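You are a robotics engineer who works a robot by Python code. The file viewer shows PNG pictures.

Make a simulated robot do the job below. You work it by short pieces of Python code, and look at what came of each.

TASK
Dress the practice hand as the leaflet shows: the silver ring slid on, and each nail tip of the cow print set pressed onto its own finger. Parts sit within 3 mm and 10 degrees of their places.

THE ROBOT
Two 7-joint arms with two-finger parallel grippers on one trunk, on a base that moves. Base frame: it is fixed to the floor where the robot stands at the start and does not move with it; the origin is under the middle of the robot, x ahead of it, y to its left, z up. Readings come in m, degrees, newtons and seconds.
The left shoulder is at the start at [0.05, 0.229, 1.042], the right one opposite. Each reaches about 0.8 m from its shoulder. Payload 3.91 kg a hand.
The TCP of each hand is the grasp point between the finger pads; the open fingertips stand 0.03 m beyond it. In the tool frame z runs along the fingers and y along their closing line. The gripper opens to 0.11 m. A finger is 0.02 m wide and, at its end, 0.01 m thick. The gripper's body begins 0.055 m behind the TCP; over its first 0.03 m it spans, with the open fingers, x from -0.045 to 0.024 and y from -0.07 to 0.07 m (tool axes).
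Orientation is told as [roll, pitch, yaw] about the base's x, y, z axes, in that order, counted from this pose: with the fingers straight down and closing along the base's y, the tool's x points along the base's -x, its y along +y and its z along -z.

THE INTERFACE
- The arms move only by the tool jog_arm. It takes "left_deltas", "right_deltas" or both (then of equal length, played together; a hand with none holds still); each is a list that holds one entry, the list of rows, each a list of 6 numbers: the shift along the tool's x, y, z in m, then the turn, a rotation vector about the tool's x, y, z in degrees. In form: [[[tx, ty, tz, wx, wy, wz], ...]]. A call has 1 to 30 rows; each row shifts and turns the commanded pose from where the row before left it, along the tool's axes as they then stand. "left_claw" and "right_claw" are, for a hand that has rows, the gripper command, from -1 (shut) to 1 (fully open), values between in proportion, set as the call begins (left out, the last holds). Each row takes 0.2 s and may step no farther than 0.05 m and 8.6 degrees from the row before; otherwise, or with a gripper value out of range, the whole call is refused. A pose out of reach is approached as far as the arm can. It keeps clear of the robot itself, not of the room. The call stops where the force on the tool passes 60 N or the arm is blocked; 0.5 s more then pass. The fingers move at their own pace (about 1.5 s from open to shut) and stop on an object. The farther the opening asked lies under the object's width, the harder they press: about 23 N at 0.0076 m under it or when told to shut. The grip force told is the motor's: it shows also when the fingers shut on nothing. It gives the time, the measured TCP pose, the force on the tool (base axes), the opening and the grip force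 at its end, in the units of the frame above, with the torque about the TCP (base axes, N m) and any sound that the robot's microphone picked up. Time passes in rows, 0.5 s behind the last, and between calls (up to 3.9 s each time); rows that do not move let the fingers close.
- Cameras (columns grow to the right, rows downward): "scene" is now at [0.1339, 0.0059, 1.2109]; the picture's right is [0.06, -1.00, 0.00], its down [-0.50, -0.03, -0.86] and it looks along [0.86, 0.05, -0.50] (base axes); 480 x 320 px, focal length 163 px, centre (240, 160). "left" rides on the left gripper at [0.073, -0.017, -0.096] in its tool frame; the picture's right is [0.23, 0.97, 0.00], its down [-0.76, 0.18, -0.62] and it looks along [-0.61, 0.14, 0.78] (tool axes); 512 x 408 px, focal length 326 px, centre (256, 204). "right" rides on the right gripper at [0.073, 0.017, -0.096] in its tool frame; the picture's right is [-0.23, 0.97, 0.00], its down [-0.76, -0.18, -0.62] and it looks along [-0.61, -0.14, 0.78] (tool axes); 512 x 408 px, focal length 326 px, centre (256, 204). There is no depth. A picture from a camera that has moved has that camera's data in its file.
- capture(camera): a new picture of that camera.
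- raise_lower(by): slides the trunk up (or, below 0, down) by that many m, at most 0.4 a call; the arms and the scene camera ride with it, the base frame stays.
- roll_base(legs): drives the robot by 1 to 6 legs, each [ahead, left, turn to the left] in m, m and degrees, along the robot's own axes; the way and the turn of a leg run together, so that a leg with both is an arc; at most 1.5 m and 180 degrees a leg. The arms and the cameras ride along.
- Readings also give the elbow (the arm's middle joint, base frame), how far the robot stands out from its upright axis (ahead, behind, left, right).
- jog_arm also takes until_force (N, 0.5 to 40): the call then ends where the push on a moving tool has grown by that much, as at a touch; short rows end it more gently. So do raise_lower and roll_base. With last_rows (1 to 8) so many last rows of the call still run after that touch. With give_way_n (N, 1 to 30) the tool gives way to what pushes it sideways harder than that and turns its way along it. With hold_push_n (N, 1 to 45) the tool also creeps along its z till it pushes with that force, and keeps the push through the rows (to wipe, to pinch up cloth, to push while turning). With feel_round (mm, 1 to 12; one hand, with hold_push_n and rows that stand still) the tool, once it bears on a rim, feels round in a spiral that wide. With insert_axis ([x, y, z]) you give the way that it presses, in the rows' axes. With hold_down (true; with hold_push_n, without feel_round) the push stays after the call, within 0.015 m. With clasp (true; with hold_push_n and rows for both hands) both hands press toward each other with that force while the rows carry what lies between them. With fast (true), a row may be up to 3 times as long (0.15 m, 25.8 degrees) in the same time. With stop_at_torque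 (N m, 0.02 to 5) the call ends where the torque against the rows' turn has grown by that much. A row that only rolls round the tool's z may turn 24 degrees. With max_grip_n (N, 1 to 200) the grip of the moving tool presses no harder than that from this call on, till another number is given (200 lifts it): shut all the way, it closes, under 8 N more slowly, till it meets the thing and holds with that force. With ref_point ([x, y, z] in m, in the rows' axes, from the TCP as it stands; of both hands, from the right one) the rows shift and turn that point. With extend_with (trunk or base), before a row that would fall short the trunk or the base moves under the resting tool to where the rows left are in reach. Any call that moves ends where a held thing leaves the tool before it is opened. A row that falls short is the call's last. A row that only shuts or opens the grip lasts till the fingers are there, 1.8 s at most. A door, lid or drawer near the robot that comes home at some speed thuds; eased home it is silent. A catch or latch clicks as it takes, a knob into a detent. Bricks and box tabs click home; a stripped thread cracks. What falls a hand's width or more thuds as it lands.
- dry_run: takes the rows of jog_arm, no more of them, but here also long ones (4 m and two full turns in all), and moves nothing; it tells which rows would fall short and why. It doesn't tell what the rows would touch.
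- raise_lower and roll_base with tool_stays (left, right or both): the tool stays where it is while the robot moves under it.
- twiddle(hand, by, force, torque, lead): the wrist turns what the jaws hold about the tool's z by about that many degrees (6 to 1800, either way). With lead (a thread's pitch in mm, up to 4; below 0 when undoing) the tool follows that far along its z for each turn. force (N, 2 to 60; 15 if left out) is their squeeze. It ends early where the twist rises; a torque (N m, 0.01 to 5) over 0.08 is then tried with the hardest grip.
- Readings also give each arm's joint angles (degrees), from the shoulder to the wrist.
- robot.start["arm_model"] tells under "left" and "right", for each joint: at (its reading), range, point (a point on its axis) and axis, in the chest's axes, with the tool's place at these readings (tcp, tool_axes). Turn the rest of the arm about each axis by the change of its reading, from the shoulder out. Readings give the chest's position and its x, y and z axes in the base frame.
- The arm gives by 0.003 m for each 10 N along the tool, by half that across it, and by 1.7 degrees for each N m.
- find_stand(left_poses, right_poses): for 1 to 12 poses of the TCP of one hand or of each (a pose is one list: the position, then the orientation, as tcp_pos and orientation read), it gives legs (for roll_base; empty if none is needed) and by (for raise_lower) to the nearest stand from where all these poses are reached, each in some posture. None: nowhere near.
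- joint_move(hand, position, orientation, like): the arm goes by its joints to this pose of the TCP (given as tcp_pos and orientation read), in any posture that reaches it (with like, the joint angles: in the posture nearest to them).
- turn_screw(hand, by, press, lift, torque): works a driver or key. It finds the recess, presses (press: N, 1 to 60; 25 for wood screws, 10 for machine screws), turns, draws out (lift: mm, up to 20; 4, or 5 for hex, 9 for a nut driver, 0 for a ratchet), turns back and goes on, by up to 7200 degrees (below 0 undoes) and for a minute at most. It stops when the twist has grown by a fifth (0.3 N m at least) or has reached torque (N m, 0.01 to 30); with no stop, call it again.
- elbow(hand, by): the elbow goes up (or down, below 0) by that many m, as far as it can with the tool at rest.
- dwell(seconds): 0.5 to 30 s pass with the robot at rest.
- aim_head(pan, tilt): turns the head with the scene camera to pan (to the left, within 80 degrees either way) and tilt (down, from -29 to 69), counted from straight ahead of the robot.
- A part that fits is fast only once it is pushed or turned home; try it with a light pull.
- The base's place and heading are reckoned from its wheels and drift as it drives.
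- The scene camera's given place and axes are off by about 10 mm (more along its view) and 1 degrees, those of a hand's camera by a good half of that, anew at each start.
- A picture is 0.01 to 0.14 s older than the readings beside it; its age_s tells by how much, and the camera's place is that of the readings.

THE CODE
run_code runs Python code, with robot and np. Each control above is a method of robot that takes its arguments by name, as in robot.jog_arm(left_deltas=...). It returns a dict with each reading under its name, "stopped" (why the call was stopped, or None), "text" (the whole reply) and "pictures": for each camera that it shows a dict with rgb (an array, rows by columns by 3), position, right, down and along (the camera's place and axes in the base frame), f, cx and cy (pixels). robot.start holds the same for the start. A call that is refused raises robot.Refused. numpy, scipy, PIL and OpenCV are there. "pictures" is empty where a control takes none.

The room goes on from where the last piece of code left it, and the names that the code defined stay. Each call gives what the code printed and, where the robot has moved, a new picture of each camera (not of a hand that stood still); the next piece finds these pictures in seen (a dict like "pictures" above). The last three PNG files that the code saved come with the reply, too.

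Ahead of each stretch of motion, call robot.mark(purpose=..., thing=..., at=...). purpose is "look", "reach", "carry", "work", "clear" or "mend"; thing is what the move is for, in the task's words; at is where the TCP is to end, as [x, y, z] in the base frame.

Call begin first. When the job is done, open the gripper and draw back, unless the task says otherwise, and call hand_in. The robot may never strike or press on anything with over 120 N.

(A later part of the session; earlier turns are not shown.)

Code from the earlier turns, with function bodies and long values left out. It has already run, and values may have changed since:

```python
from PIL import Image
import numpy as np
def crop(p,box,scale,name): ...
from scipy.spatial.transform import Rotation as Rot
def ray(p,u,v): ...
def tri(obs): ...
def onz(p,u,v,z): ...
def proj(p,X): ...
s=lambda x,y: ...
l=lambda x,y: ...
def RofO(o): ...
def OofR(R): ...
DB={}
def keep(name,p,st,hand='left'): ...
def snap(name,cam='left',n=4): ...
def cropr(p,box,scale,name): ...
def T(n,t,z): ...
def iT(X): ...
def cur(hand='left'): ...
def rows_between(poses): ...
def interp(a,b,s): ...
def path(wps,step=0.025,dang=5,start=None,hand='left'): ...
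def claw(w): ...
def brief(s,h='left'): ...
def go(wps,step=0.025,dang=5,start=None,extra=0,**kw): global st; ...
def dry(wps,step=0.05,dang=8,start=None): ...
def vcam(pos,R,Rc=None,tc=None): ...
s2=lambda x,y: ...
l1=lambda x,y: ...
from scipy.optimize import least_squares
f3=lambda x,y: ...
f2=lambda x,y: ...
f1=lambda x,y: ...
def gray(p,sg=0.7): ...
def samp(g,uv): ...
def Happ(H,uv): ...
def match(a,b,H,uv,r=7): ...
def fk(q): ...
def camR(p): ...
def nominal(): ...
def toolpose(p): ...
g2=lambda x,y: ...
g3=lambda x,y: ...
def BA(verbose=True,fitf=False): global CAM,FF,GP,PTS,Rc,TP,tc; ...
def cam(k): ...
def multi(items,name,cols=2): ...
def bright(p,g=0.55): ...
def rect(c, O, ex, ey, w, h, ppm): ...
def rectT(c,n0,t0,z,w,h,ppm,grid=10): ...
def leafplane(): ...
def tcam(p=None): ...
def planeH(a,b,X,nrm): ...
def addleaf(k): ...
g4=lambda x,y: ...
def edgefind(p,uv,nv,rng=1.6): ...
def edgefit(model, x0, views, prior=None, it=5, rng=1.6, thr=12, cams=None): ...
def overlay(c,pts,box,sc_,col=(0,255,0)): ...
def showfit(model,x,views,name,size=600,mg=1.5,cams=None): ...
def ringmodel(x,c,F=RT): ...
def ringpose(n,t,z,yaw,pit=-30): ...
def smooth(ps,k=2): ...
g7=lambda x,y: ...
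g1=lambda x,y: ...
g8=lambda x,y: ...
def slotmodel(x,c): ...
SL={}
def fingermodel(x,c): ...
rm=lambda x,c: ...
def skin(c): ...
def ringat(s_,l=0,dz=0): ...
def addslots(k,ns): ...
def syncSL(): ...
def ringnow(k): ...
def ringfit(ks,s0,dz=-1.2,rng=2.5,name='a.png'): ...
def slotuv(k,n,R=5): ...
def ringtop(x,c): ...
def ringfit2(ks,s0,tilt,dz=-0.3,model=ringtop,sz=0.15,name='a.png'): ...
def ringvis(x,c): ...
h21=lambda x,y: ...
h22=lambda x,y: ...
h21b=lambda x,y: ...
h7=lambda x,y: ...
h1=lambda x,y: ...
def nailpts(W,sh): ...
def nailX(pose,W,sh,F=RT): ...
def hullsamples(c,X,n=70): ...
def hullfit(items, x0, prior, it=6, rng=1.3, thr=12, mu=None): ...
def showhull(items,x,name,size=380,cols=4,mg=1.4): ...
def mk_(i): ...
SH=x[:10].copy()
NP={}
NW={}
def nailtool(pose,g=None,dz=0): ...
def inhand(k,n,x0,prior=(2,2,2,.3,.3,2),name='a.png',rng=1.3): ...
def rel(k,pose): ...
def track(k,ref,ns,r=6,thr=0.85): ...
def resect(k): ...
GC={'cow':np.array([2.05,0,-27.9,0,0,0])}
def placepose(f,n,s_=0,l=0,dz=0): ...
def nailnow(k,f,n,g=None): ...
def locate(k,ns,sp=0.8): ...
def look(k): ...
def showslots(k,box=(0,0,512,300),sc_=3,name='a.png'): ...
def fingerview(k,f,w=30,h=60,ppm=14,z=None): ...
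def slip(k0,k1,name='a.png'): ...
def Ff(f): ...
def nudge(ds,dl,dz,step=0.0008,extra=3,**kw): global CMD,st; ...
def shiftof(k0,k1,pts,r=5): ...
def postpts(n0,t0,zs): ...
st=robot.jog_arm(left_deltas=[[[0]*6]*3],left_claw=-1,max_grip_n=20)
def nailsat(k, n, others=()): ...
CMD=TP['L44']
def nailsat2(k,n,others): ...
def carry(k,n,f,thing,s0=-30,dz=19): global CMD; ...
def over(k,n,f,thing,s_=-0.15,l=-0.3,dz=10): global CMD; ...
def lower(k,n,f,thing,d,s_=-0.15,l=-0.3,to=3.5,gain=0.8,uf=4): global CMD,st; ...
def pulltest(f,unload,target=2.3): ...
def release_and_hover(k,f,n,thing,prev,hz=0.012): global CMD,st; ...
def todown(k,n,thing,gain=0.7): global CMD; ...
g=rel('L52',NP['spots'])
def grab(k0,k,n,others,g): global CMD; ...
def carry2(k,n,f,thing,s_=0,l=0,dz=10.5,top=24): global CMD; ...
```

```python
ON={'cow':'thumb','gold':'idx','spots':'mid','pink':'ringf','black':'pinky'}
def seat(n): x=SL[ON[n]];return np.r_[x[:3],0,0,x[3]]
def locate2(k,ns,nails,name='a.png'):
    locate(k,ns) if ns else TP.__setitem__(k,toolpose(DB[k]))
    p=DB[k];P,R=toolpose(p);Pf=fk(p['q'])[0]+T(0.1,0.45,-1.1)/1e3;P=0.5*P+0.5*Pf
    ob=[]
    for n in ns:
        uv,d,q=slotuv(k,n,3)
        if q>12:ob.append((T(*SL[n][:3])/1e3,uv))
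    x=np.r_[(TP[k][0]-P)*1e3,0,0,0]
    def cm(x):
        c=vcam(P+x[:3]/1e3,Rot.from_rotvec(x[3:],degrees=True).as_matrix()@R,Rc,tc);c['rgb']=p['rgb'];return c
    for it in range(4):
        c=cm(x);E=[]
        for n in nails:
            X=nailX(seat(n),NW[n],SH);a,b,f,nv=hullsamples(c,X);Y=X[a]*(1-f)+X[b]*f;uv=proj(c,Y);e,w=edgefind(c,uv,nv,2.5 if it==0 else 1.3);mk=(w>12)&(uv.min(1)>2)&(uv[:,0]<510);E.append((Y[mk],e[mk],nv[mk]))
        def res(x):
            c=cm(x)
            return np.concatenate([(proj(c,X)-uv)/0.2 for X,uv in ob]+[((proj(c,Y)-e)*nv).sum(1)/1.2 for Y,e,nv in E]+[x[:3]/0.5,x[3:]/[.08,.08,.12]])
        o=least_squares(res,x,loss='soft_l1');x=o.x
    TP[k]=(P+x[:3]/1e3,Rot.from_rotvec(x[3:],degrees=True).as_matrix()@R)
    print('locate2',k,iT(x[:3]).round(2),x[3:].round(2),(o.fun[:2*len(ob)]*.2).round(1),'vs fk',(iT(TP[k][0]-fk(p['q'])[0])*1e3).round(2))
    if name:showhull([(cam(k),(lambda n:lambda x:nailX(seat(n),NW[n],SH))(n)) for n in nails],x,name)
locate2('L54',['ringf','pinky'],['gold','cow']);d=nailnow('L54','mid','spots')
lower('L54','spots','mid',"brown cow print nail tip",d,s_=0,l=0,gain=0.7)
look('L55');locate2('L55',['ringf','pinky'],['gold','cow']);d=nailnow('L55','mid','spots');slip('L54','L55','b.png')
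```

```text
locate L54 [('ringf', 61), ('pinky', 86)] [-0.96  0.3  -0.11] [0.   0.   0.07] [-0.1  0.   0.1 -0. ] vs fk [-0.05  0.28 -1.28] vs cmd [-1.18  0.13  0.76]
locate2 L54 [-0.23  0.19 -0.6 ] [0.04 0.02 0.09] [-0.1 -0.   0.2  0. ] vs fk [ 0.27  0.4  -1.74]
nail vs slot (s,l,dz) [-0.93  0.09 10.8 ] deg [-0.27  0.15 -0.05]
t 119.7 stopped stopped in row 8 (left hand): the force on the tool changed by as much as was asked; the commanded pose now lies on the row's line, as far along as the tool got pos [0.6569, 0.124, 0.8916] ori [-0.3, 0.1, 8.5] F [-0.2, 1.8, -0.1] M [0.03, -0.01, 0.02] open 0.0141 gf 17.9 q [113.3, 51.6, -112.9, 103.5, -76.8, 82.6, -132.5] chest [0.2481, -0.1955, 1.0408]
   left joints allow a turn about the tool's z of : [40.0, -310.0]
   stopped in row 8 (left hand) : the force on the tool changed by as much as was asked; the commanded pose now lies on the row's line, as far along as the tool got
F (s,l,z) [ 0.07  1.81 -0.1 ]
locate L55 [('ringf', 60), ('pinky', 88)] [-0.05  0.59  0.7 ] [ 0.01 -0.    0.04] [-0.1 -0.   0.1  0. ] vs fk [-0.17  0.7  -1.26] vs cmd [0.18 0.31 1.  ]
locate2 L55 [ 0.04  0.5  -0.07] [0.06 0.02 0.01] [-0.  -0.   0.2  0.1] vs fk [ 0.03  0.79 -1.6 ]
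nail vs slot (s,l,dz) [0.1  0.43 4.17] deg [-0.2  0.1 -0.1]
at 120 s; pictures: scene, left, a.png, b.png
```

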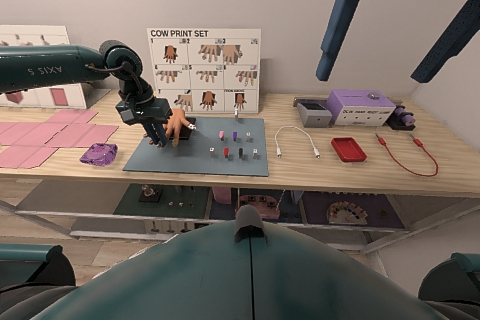

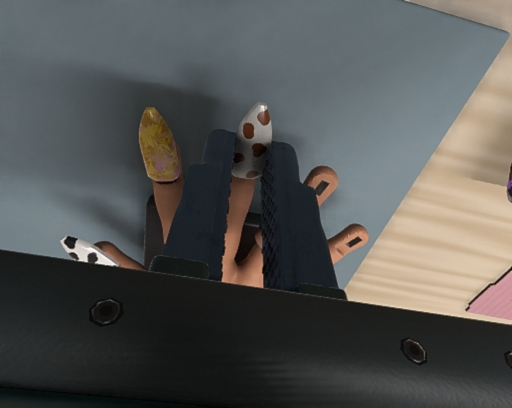

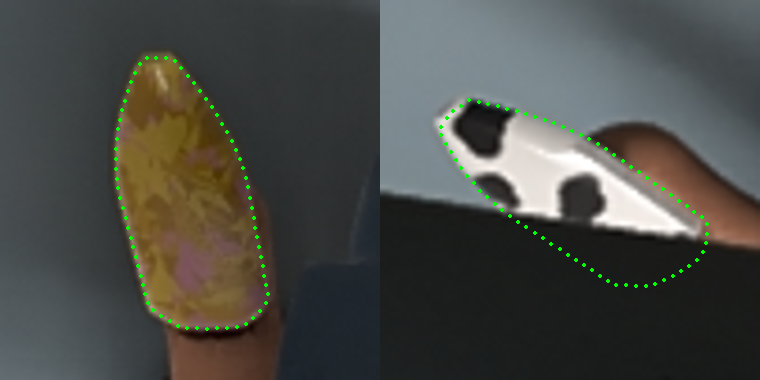

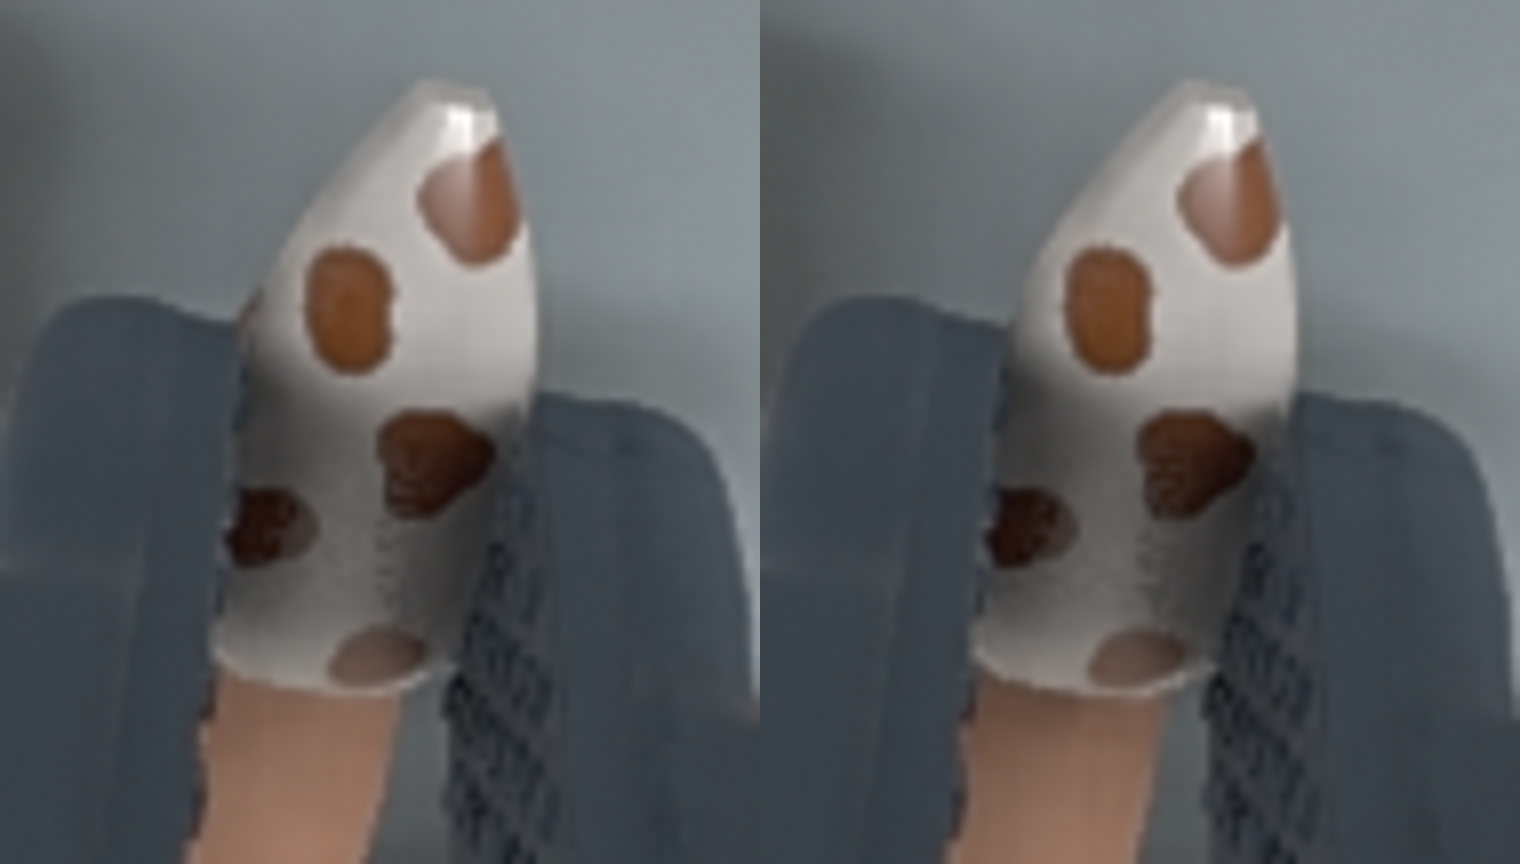

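```python
CMD=TP['L55']
nudge(0,0.4,-8.2,step=0.001,extra=3,until_force=10);Ff('mid')
look('L56');locate2('L56',['ringf','pinky'],['gold'],None);d=nailnow('L56','mid','spots');slip('L54','L56')
```

```text
t 122.3 stopped None pos [0.6569, 0.1244, 0.8863] ori [-0.1, 0.0, 8.5] F [-1.1, 2.7, 8.3] M [0.04, 0.02, 0.03] open 0.0141 gf 17.4 q [112.7, 51.6, -113.0, 103.6, -77.4, 82.1, -132.3] chest [0.2476, -0.1957, 1.0408]
   left_mean force : [-1.3, 1.89, 7.76]
   right_mean force : [0.17, 0.17, -0.28]
   left joints allow a turn about the tool's z of : [40.0, -310.0]
   heard : snap
F (s,l,z) [-1.    2.06  7.76]
locate L56 [('ringf', 56), ('pinky', 85)] [ 0.1  -0.33  1.31] [ 0.02 -0.01  0.03] [-0.1 -0.   0.1  0.1] vs fk [-0.51  0.45 -0.82] vs cmd [-0.21 -0.64  4.06]
locate2 L56 [ 0.02 -0.11  0.46] [ 0.05 -0.    0.08] [-0.  -0.1  0.2  0.2] vs fk [-0.24  0.51 -1.16]
nail vs slot (s,l,dz) [ 0.21  0.28 -0.3 ] deg [-0.09 -0.   -0.06]
at 122 s; pictures: scene, left, a.png
```

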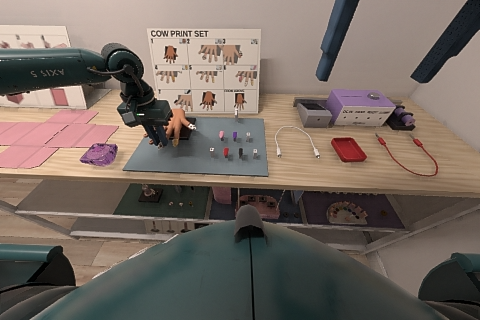

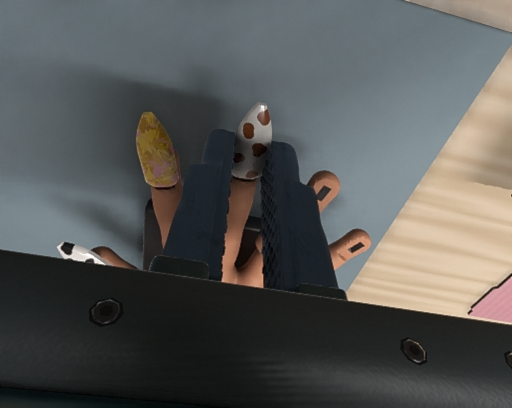

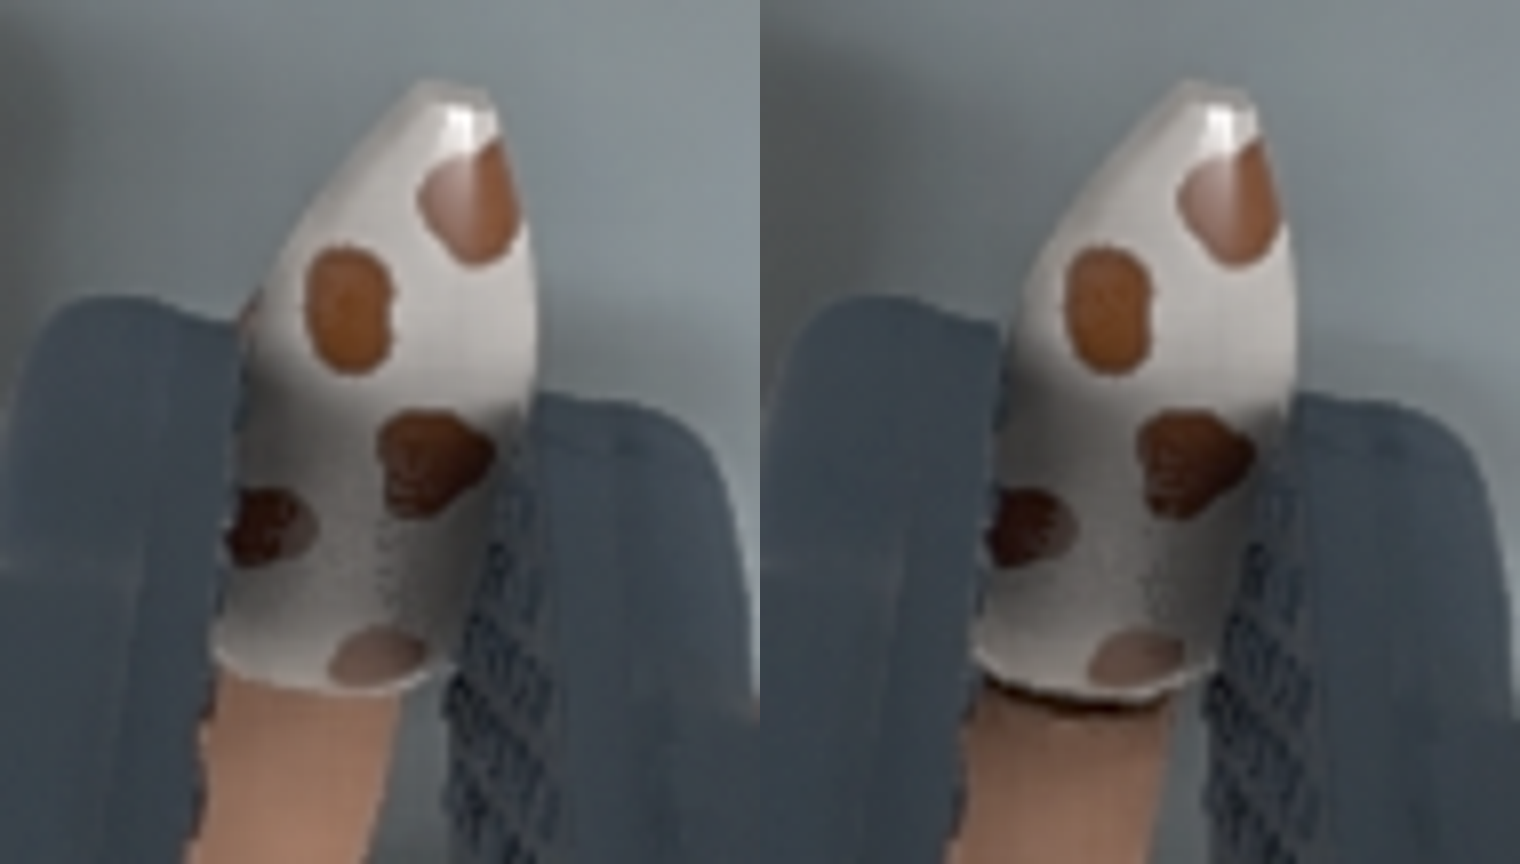

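```python
pulltest('mid',3.6)
look('L57');locate2('L57',['ringf','pinky'],['gold'],None);d=nailnow('L57','mid','spots');slip('L56','L57')
```

```text
t 123.4 stopped None pos [0.657, 0.1245, 0.8863] ori [-0.1, 0.1, 8.5] F [-0.1, 0.4, 0.2] M [0.01, -0.03, 0.0] open 0.0141 gf 18.1 q [112.7, 51.6, -112.9, 103.6, -77.2, 82.2, -132.4] chest [0.2481, -0.1955, 1.0408]
   left_mean force : [0.12, 0.63, 0.08]
   right_mean force : [-0.14, -0.35, -0.28]
   left joints allow a turn about the tool's z of : [40.0, -310.0]
F (s,l,z) [0.21 0.6  0.08]
t 124.8 stopped stopped in row 5 (left hand): the force on the tool changed by as much as was asked; the commanded pose now lies on the row's line, as far along as the tool got pos [0.657, 0.1245, 0.8863] ori [-0.2, 0.1, 8.5] F [-0.5, 0.5, -0.1] M [0.05, -0.02, -0.02] open 0.0141 gf 17.7 q [112.7, 51.7, -112.9, 103.6, -77.2, 82.2, -132.4] chest [0.2481, -0.1955, 1.0408]
   left joints allow a turn about the tool's z of : [40.0, -310.0]
   stopped in row 5 (left hand) : the force on the tool changed by as much as was asked; the commanded pose now lies on the row's line, as far along as the tool got
F (s,l,z) [-0.42  0.57 -0.1 ]
locate L57 [('ringf', 58), ('pinky', 85)] [-0.09  0.01  0.38] [ 0.01 -0.    0.03] [-0.1 -0.   0.1  0. ] vs fk [ 0.07  0.47 -1.34] vs cmd [-0.16 -0.59 -1.72]
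locate2 L57 [ 0.16  0.07 -0.19] [0.03 0.01 0.08] [-0.  -0.   0.1  0.1] vs fk [ 0.3   0.53 -1.6 ]
nail vs slot (s,l,dz) [ 0.16  0.29 -0.22] deg [-0.19  0.09 -0.06]
at 125 s; pictures: scene, a.png
```

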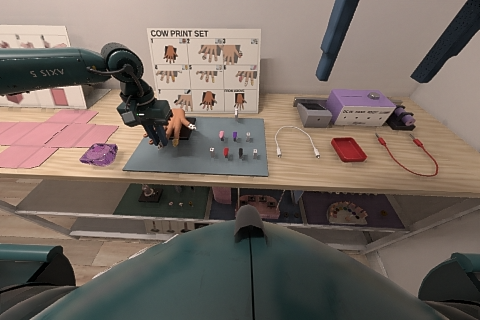

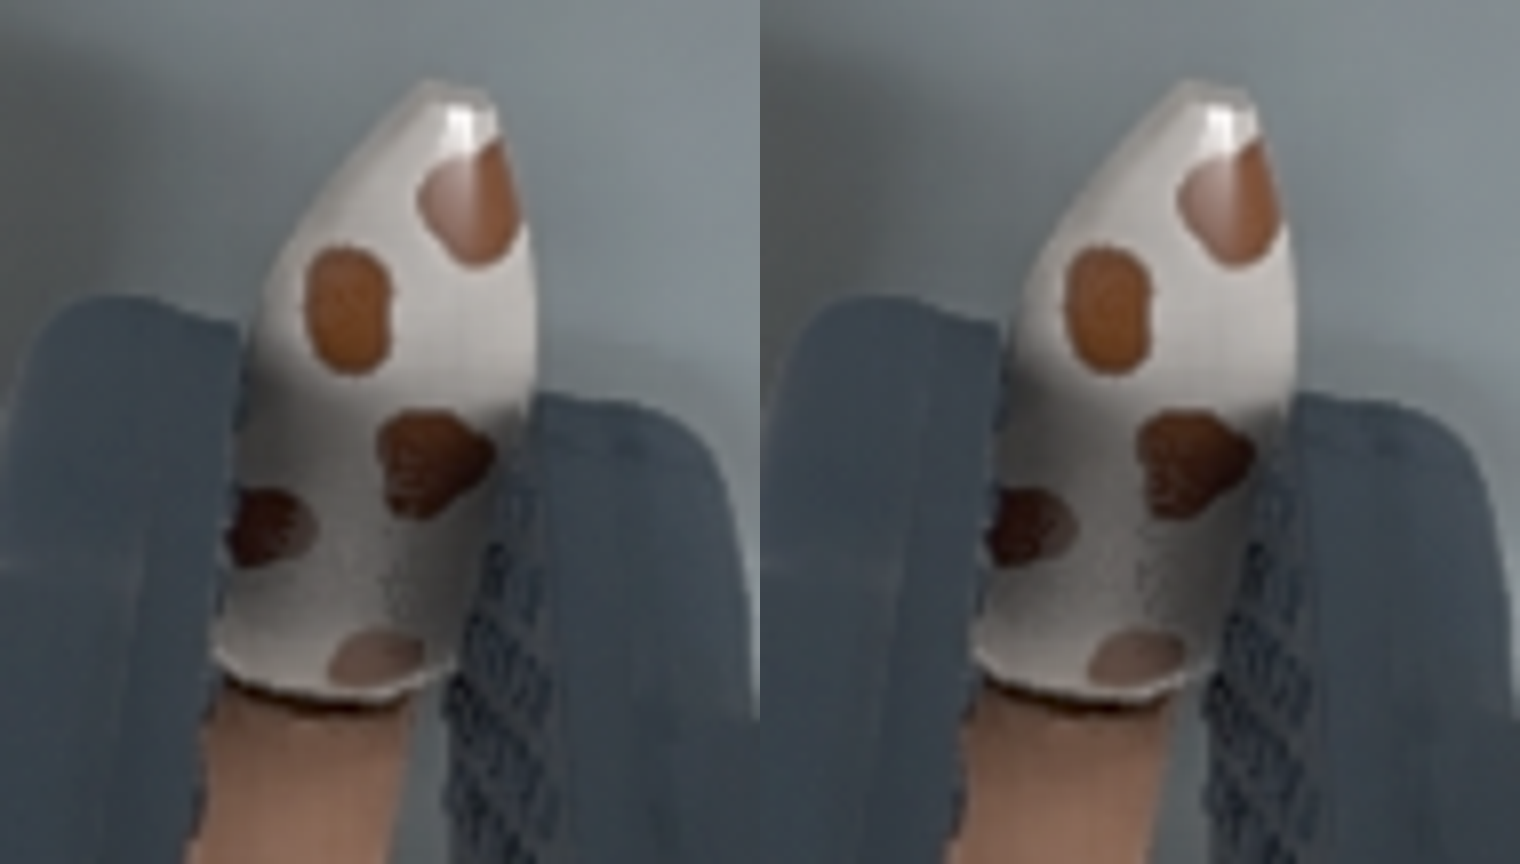

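```python
it=[(cam(k),lambda x:nailX(np.r_[x[:2],838.44,0,0,x[2]],x[3],SH)) for k in ['L1','L7','L42','L43']]
x,sd,md=hullfit(it,[747.4,-206,-1.3,14],np.array([1,1,1,1.]));print(x,md);NP['purple']=np.r_[x[:2],838.44,0,0,x[2]];NW['purple']=x[3]
release_and_hover('L57','mid','pink',"pink nail tip","brown cow print nail tip")
look('L58');nailsat('L58','pink',['purple'])
```

```text
[ 747.2828 -205.9735   -1.6642   13.6998] 0.1893002106157604
t 126.4 stopped None pos [0.6571, 0.1236, 0.8984] ori [-0.2, 0.1, 8.5] F [0.0, -0.6, -0.4] M [-0.01, -0.05, 0.0] open 0.0247 gf 0.0 q [113.7, 51.7, -112.0, 103.5, -76.3, 83.7, -132.4] chest [0.2481, -0.1955, 1.0408]
   left joints allow a turn about the tool's z of : [40.0, -310.0]
t 129.3 stopped None pos [0.7648, -0.0339, 0.8824] ori [-0.3, 0.2, 8.5] F [-0.5, 0.0, 0.8] M [0.01, 0.01, -0.02] open 0.0247 gf 0.0 q [104.5, 17.8, -107.7, 74.5, -72.7, 81.3, -127.4] chest [0.2484, -0.1951, 1.0413]
   left joints allow a turn about the tool's z of : [40.0, -310.0]
   err mm [ 1.8611 -0.9219  1.6628] deg [-0.3261  0.1537  0.1005]
nailsat L58 [-0.24  0.14 -0.91] [ 0.07  0.   -0.  ] sd [0.11 0.07 0.14] 0.28 vs fk [ 0.25  0.24 -1.95] vs cmd [ 0.55 -0.85 -0.23] rel [  1.58   0.99 -42.07   0.21  -0.2   -0.11]
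at 129 s; pictures: scene, left, a.png
```

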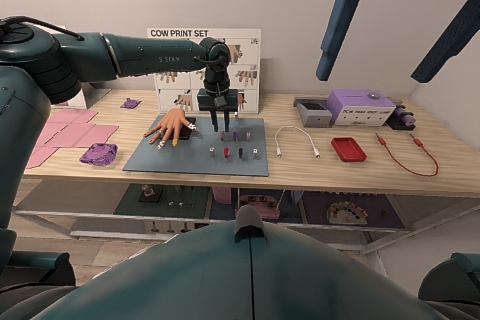

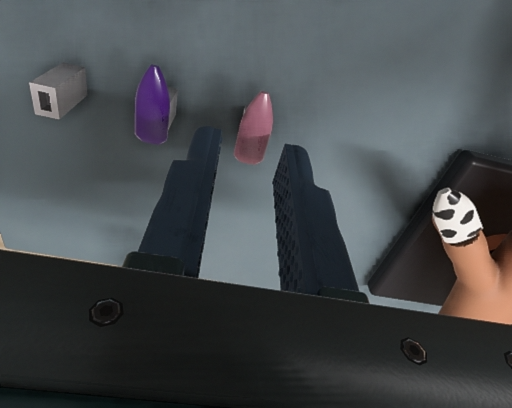

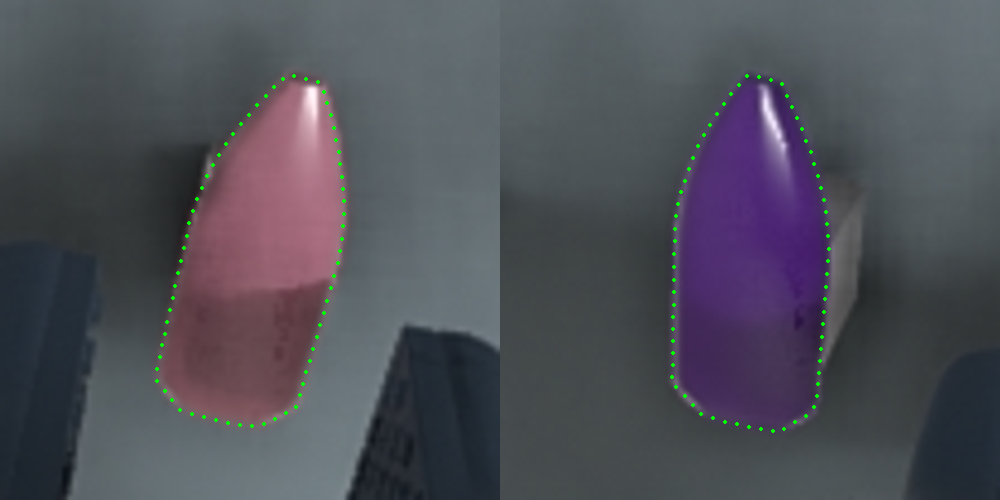

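```python
for n in ['gold','cow','spots','pink']:SL['p'+n]=np.r_[NP[n][:3],-1.3,8.2,4.2]
DONE={'cow','gold','spots'}
def seat(n):
    if n not in DONE:return NP[n]
    x=SL[ON[n]];return np.r_[x[:3],0,0,x[3]]
locate2('L58',['pgold'],['pink','purple','cow']);print(rel('L58',NP['pink']))
todown('L58','pink',"pink nail tip",gain=0.5)
look('L59');nailsat('L59','pink',['purple']);locate2('L59',['pgold'],['pink','purple','cow']);g=rel('L59',NP['pink']);print(g)
```

```text
locate L58 [('pgold', 71)] [-0.5   0.3  -0.41] [ 0.01  0.   -0.01] [ 0. -0.] vs fk [-0.01  0.4  -1.45] vs cmd [ 0.29 -0.69  0.27]
locate2 L58 [-0.24  0.02 -0.5 ] [ 0.03  0.01 -0.01] [0. 0.] vs fk [ 0.06  0.3  -1.57]
[  1.7855   0.9647 -42.4464   0.2488  -0.2123  -0.0953]
t 130.5 stopped None pos [0.7636, -0.0331, 0.8688] ori [0.2, 0.2, 8.5] F [-0.8, 0.0, -0.1] M [0.01, -0.04, 0.03] open 0.0247 gf 0.0 q [103.5, 17.6, -108.3, 74.7, -73.7, 80.4, -127.1] chest [0.2483, -0.1951, 1.0413]
   left joints allow a turn about the tool's z of : [40.0, -310.0]
   err mm [ 0.6611 -0.1219  0.0628] deg [0.1684 0.2272 0.0997]
nailsat L59 [ 0.04 -0.14 -0.4 ] [ 0.08 -0.   -0.12] sd [0.08 0.05 0.1 ] 0.2 vs fk [ 0.63  0.49 -2.4 ] vs cmd [ 0.79 -0.29 -0.6 ] rel [  1.27   0.15 -29.7   -0.25  -0.12   0.03]
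locate L59 [('pgold', 70)] [-0.28 -0.17 -0.05] [-0.    0.   -0.01] [-0. -0.] vs fk [ 0.31  0.47 -2.05] vs cmd [ 0.46 -0.32 -0.25]
locate2 L59 [-0.13  0.03 -0.23] [ 0.05 -0.   -0.02] [-0. -0.] vs fk [ 0.22  0.57 -1.77]
[  1.688    0.0874 -30.3215  -0.2238  -0.125   -0.0743]
at 131 s; pictures: scene, left, a.png
```

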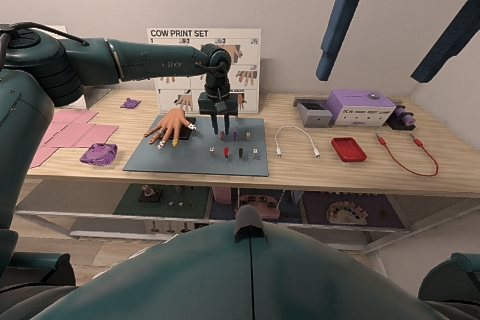

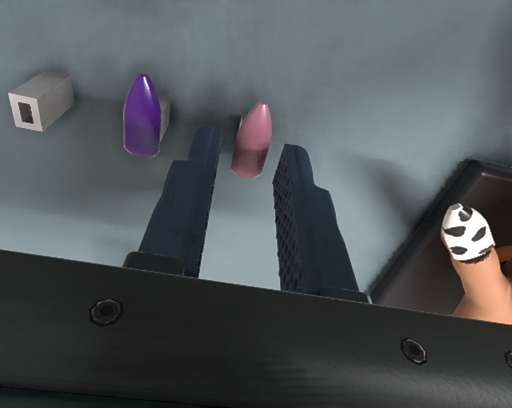

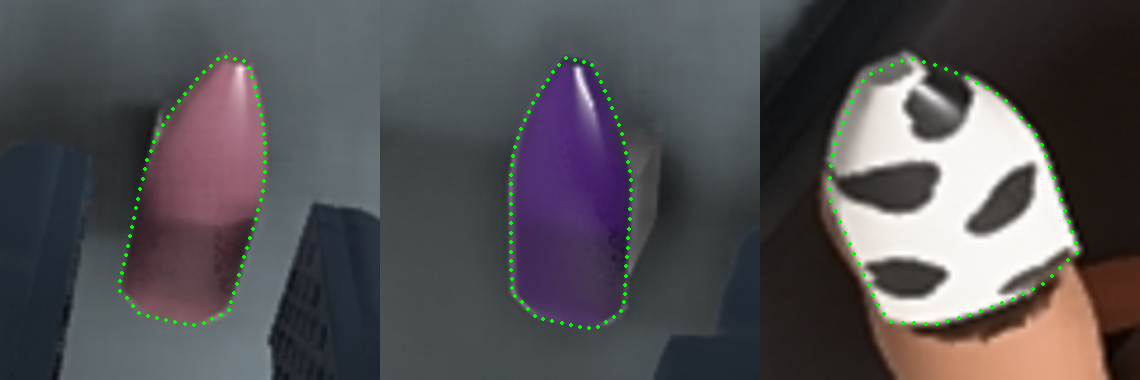

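```python
st=robot.jog_arm(left_deltas=[[[0]*6]*3],left_claw=-1,max_grip_n=20);brief(st)
look('L60');locate2('L60',['pgold'],['purple','cow'],None);g=rel('L60',NP['pink']);print(g)
xi=inhand('L60','pink',np.r_[g[0],0,g[2],0,0,0],prior=(.5,.2,.2,.5,.5,.5),name='b.png',rng=1.0)
GC['pink']=np.r_[xi[:3],0,0,0]
if 0.012<st['left_opening']<0.0145:
    carry2('L60','pink','ringf',"pink nail tip",s_=0.3,l=0.1)
    look('L61');locate2('L61',['pinky'],['gold','spots']);d=nailnow('L61','ringf','pink')
    xi=inhand('L61','pink',GC['pink'],prior=(.5,.2,.2,.5,.5,.5),name='c.png',rng=1.0)
```

```text
t 131.7 stopped None pos [0.7635, -0.0329, 0.8687] ori [0.2, 0.2, 8.5] F [0.3, 0.1, 0.1] M [0.0, 0.01, 0.0] open 0.0132 gf 20.1 q [103.5, 17.7, -108.3, 74.7, -73.7, 80.4, -127.1] chest [0.2483, -0.1951, 1.0413]
   left_mean force : [-0.27, -0.08, -0.4]
   right_mean force : [-0.23, -0.18, 0.08]
   left joints allow a turn about the tool's z of : [40.0, -310.0]
locate L60 [('pgold', 73)] [-0.33 -0.07 -0.12] [ 0.    0.   -0.01] [-0. -0.] vs fk [-0.01  0.02 -2.28] vs cmd [ 0.4  -0.01 -0.42]
locate2 L60 [-0.33 -0.01 -0.27] [-0.01  0.02 -0.07] [-0. -0.] vs fk [-0.13  0.27 -1.9 ]
[  1.7992  -0.3354 -30.2582  -0.1783  -0.1618  -0.0225]
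in hand L60 [  1.63  -0.01 -30.19  -0.03  -0.31   0.2 ] sd [0.11 0.08 0.18 0.49 0.43 0.26] 0.18
t 136.2 stopped None pos [0.6616, 0.1632, 0.8959] ori [0.1, -0.2, -5.1] F [0.4, -0.7, 1.3] M [0.01, 0.03, 0.0] open 0.0132 gf 19.9 q [111.8, 55.6, -110.5, 100.2, -78.6, 85.6, -152.3] chest [0.248, -0.1968, 1.0416]
   left joints allow a turn about the tool's z of : [20.0, -330.0]
   err mm [-0.2895 -0.8003 -1.9449] deg [ 0.0813 -0.2083  0.3002]
locate L61 [] [0. 0. 0.] [0. 0. 0.] [] vs fk [ 0.25  0.13 -1.16] vs cmd [-0.72 -0.73 -1.04]
locate2 L61 [-0.22  0.28 -0.14] [-0.01  0.    0.07] [] vs fk [-0.05  0.57 -1.27]
nail vs slot (s,l,dz) [-0.53 -0.38  9.36] deg [ 0.1  -0.14  0.36]
in hand L61 [  1.79   0.09 -30.01   0.01  -0.57   0.14] sd [0.11 0.08 0.18 0.49 0.43 0.28] 0.17
at 136 s; pictures: scene, left, b.png, a.png, c.png
```

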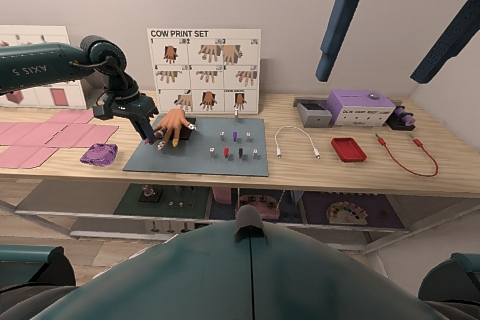

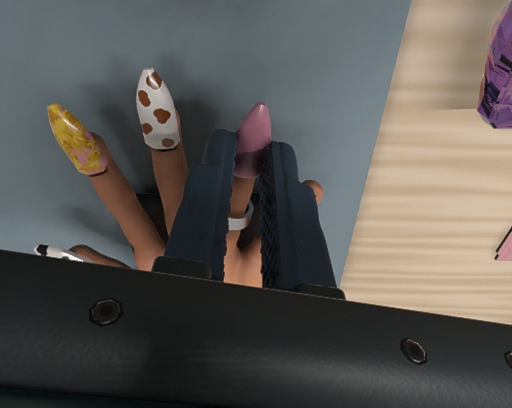

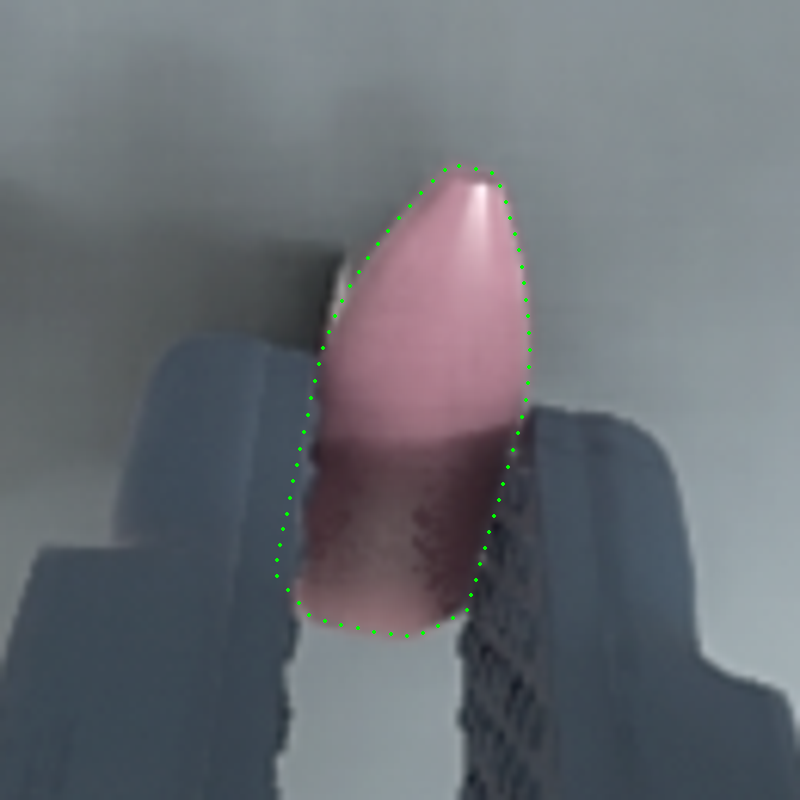

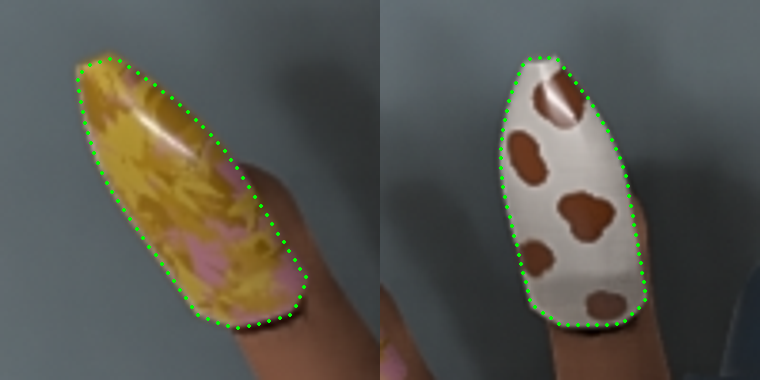

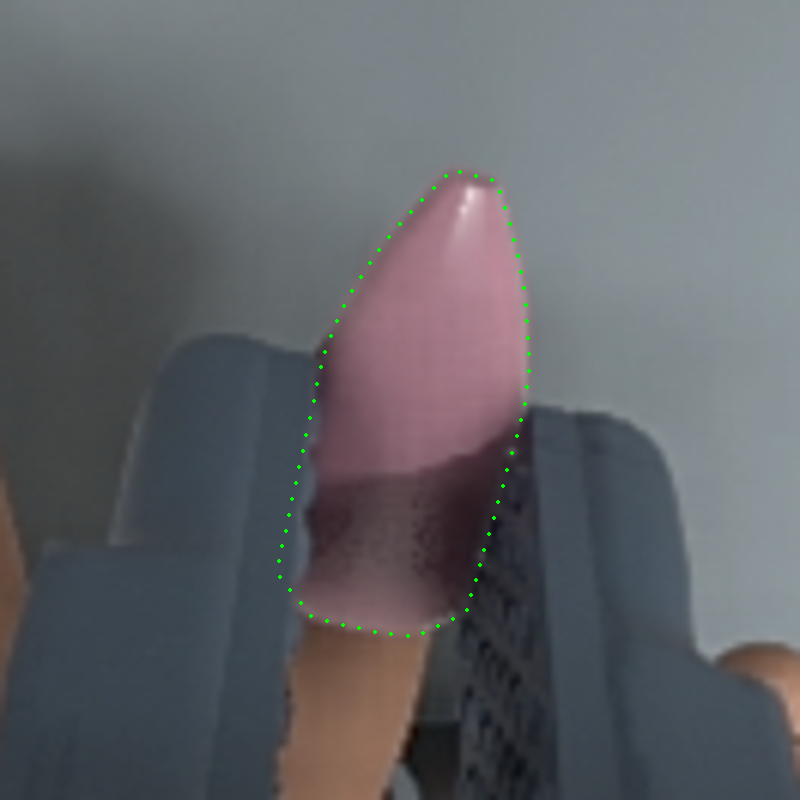

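```python
lower('L61','pink','ringf',"pink nail tip",d,s_=0,l=0.1,gain=0.6,to=3.5)
look('L62');locate2('L62',[],['gold','spots']);d=nailnow('L62','ringf','pink');slip('L61','L62','b.png')
if d[2]<5.0:
    CMD=TP['L62'];F=Ff('ringf')
    nudge(float(np.clip(F[0]*.15,-.4,.4)),float(np.clip(F[1]*.15,-.4,.4)),-d[2]-3.9,step=0.001,extra=3,until_force=10);Ff('ringf')
    look('L63');locate2('L63',[],['gold','spots'],None);d=nailnow('L63','ringf','pink');slip('L61','L63','b.png')
```

```text
t 137.9 stopped None pos [0.6606, 0.1642, 0.8909] ori [0.1, -0.3, -5.1] F [-0.3, 1.3, 2.0] M [0.0, 0.02, 0.02] open 0.0132 gf 19.7 q [111.2, 55.6, -110.6, 100.2, -79.1, 84.9, -152.3] chest [0.2479, -0.1969, 1.0416]
   left joints allow a turn about the tool's z of : [20.0, -330.0]
F (s,l,z) [-0.42  1.27  2.  ]
locate2 L62 [-0.18  0.16 -0.15] [-0.01 -0.    0.14] [] vs fk [-0.4   0.97 -1.8 ]
nail vs slot (s,l,dz) [0.11 0.14 3.94] deg [ 0.1  -0.26  0.39]
F (s,l,z) [-0.42  1.27  2.  ]
t 140.3 stopped None pos [0.6611, 0.1628, 0.8882] ori [0.2, -0.4, -5.1] F [-1.1, 0.5, 8.5] M [0.05, 0.01, 0.01] open 0.0132 gf 20.1 q [110.6, 55.7, -110.7, 100.4, -79.6, 84.4, -152.1] chest [0.2475, -0.1971, 1.0416]
   left_mean force : [-0.78, 1.11, 8.17]
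   right_mean force : [-0.12, 0.16, 0.05]
   left joints allow a turn about the tool's z of : [20.0, -330.0]
   heard : snap
F (s,l,z) [-0.88  1.03  8.17]
locate2 L63 [-0.27  0.38 -0.58] [-0.01  0.    0.08] [] vs fk [-0.32  0.62 -1.14]
nail vs slot (s,l,dz) [-0.06  0.   -0.53] deg [ 0.2  -0.4   0.38]
at 140 s; pictures: scene, left, a.png, b.png
```

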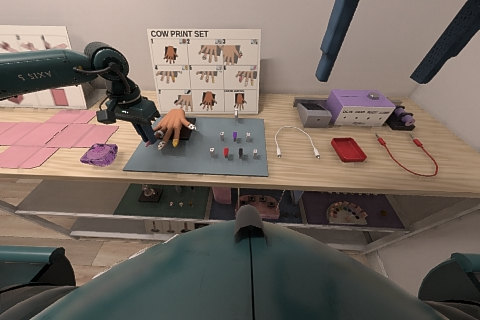

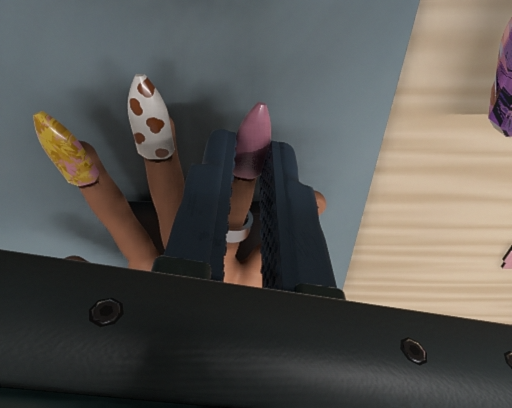

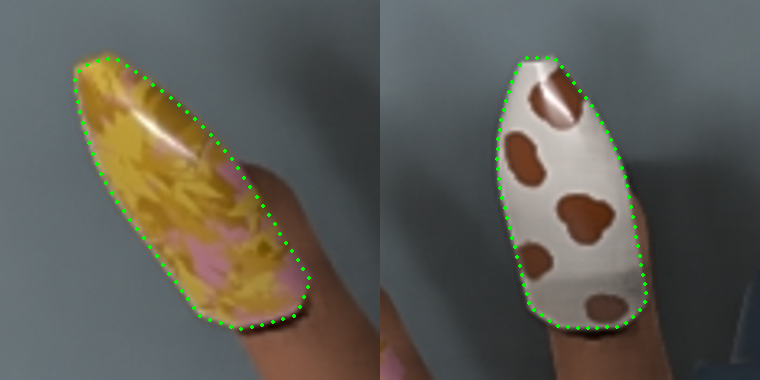

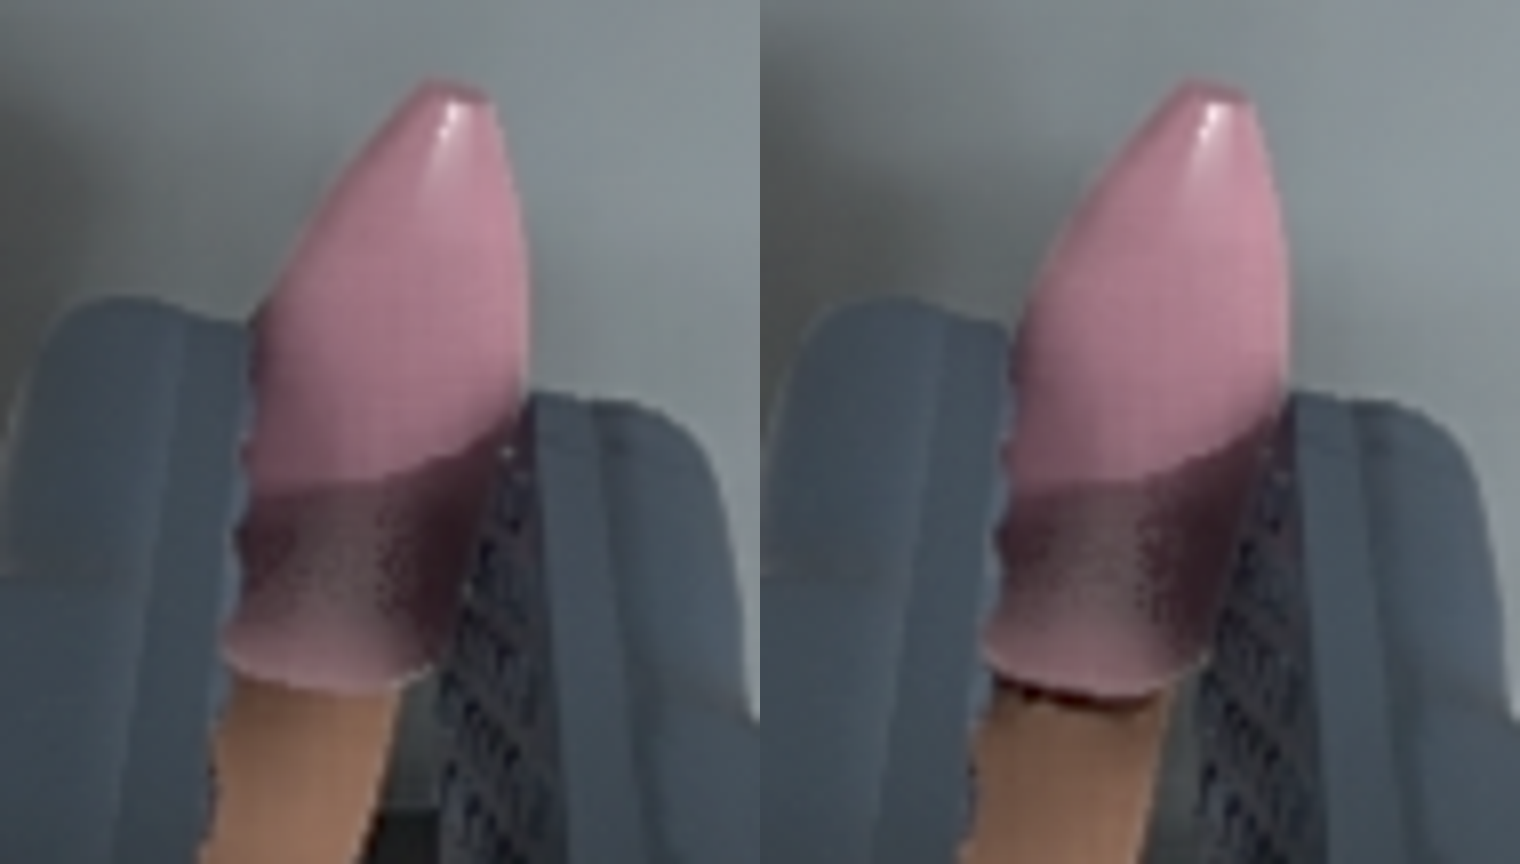

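```python
pulltest('ringf',3.6)
look('L64');locate2('L64',[],['gold','spots'],None);d=nailnow('L64','ringf','pink');slip('L63','L64')
GC['black']=np.array([1.8,0,-30.3,0,0,0])
dry([(TP['L64'][0]+[0,0,0.025],TP['L64'][1]),nailtool(NP['black'],dz=0.04),nailtool(NP['black']),nailtool(NP['black'],dz=0.04),placepose('pinky','black',0,0,24),placepose('pinky','black',0,0,-4)],start=TP['L64'])
```

```text
t 141.4 stopped None pos [0.6612, 0.1629, 0.8882] ori [0.1, -0.3, -5.1] F [0.6, 0.2, 2.0] M [0.01, -0.02, 0.01] open 0.0132 gf 19.9 q [110.6, 55.7, -110.7, 100.3, -79.5, 84.5, -152.2] chest [0.2479, -0.1969, 1.0416]
   left_mean force : [0.3, 0.35, 2.4]
   right_mean force : [-0.17, -0.01, -0.09]
   left joints allow a turn about the tool's z of : [20.0, -330.0]
F (s,l,z) [0.27 0.38 2.4 ]
t 143.5 stopped stopped in row 8 (left hand): the force on the tool changed by as much as was asked; the commanded pose now lies on the row's line, as far along as the tool got pos [0.6612, 0.1629, 0.8884] ori [0.1, -0.2, -5.1] F [-0.2, 0.1, -0.5] M [-0.01, 0.04, 0.01] open 0.0132 gf 19.4 q [110.5, 55.7, -110.5, 100.3, -79.5, 84.6, -152.2] chest [0.248, -0.1968, 1.0416]
   left joints allow a turn about the tool's z of : [20.0, -330.0]
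   stopped in row 8 (left hand) : the force on the tool changed by as much as was asked; the commanded pose now lies on the row's line, as far along as the tool got
F (s,l,z) [-0.21  0.08 -0.5 ]
locate2 L64 [-0.41  0.37 -0.65] [-0.01  0.    0.09] [] vs fk [-0.13  0.67 -1.25]
nail vs slot (s,l,dz) [-0.09  0.06 -0.19] deg [ 0.14 -0.2   0.35]
left hand would fall short: row 16 (row 16: joint 7 at its end (1 is at the shoulder); short by 0.02 m and 2.0 degrees; another posture of the arm reaches the last pose; with extend_with the robot looks for a place from which the rows are in reach)
at 144 s; pictures: scene, a.png
```

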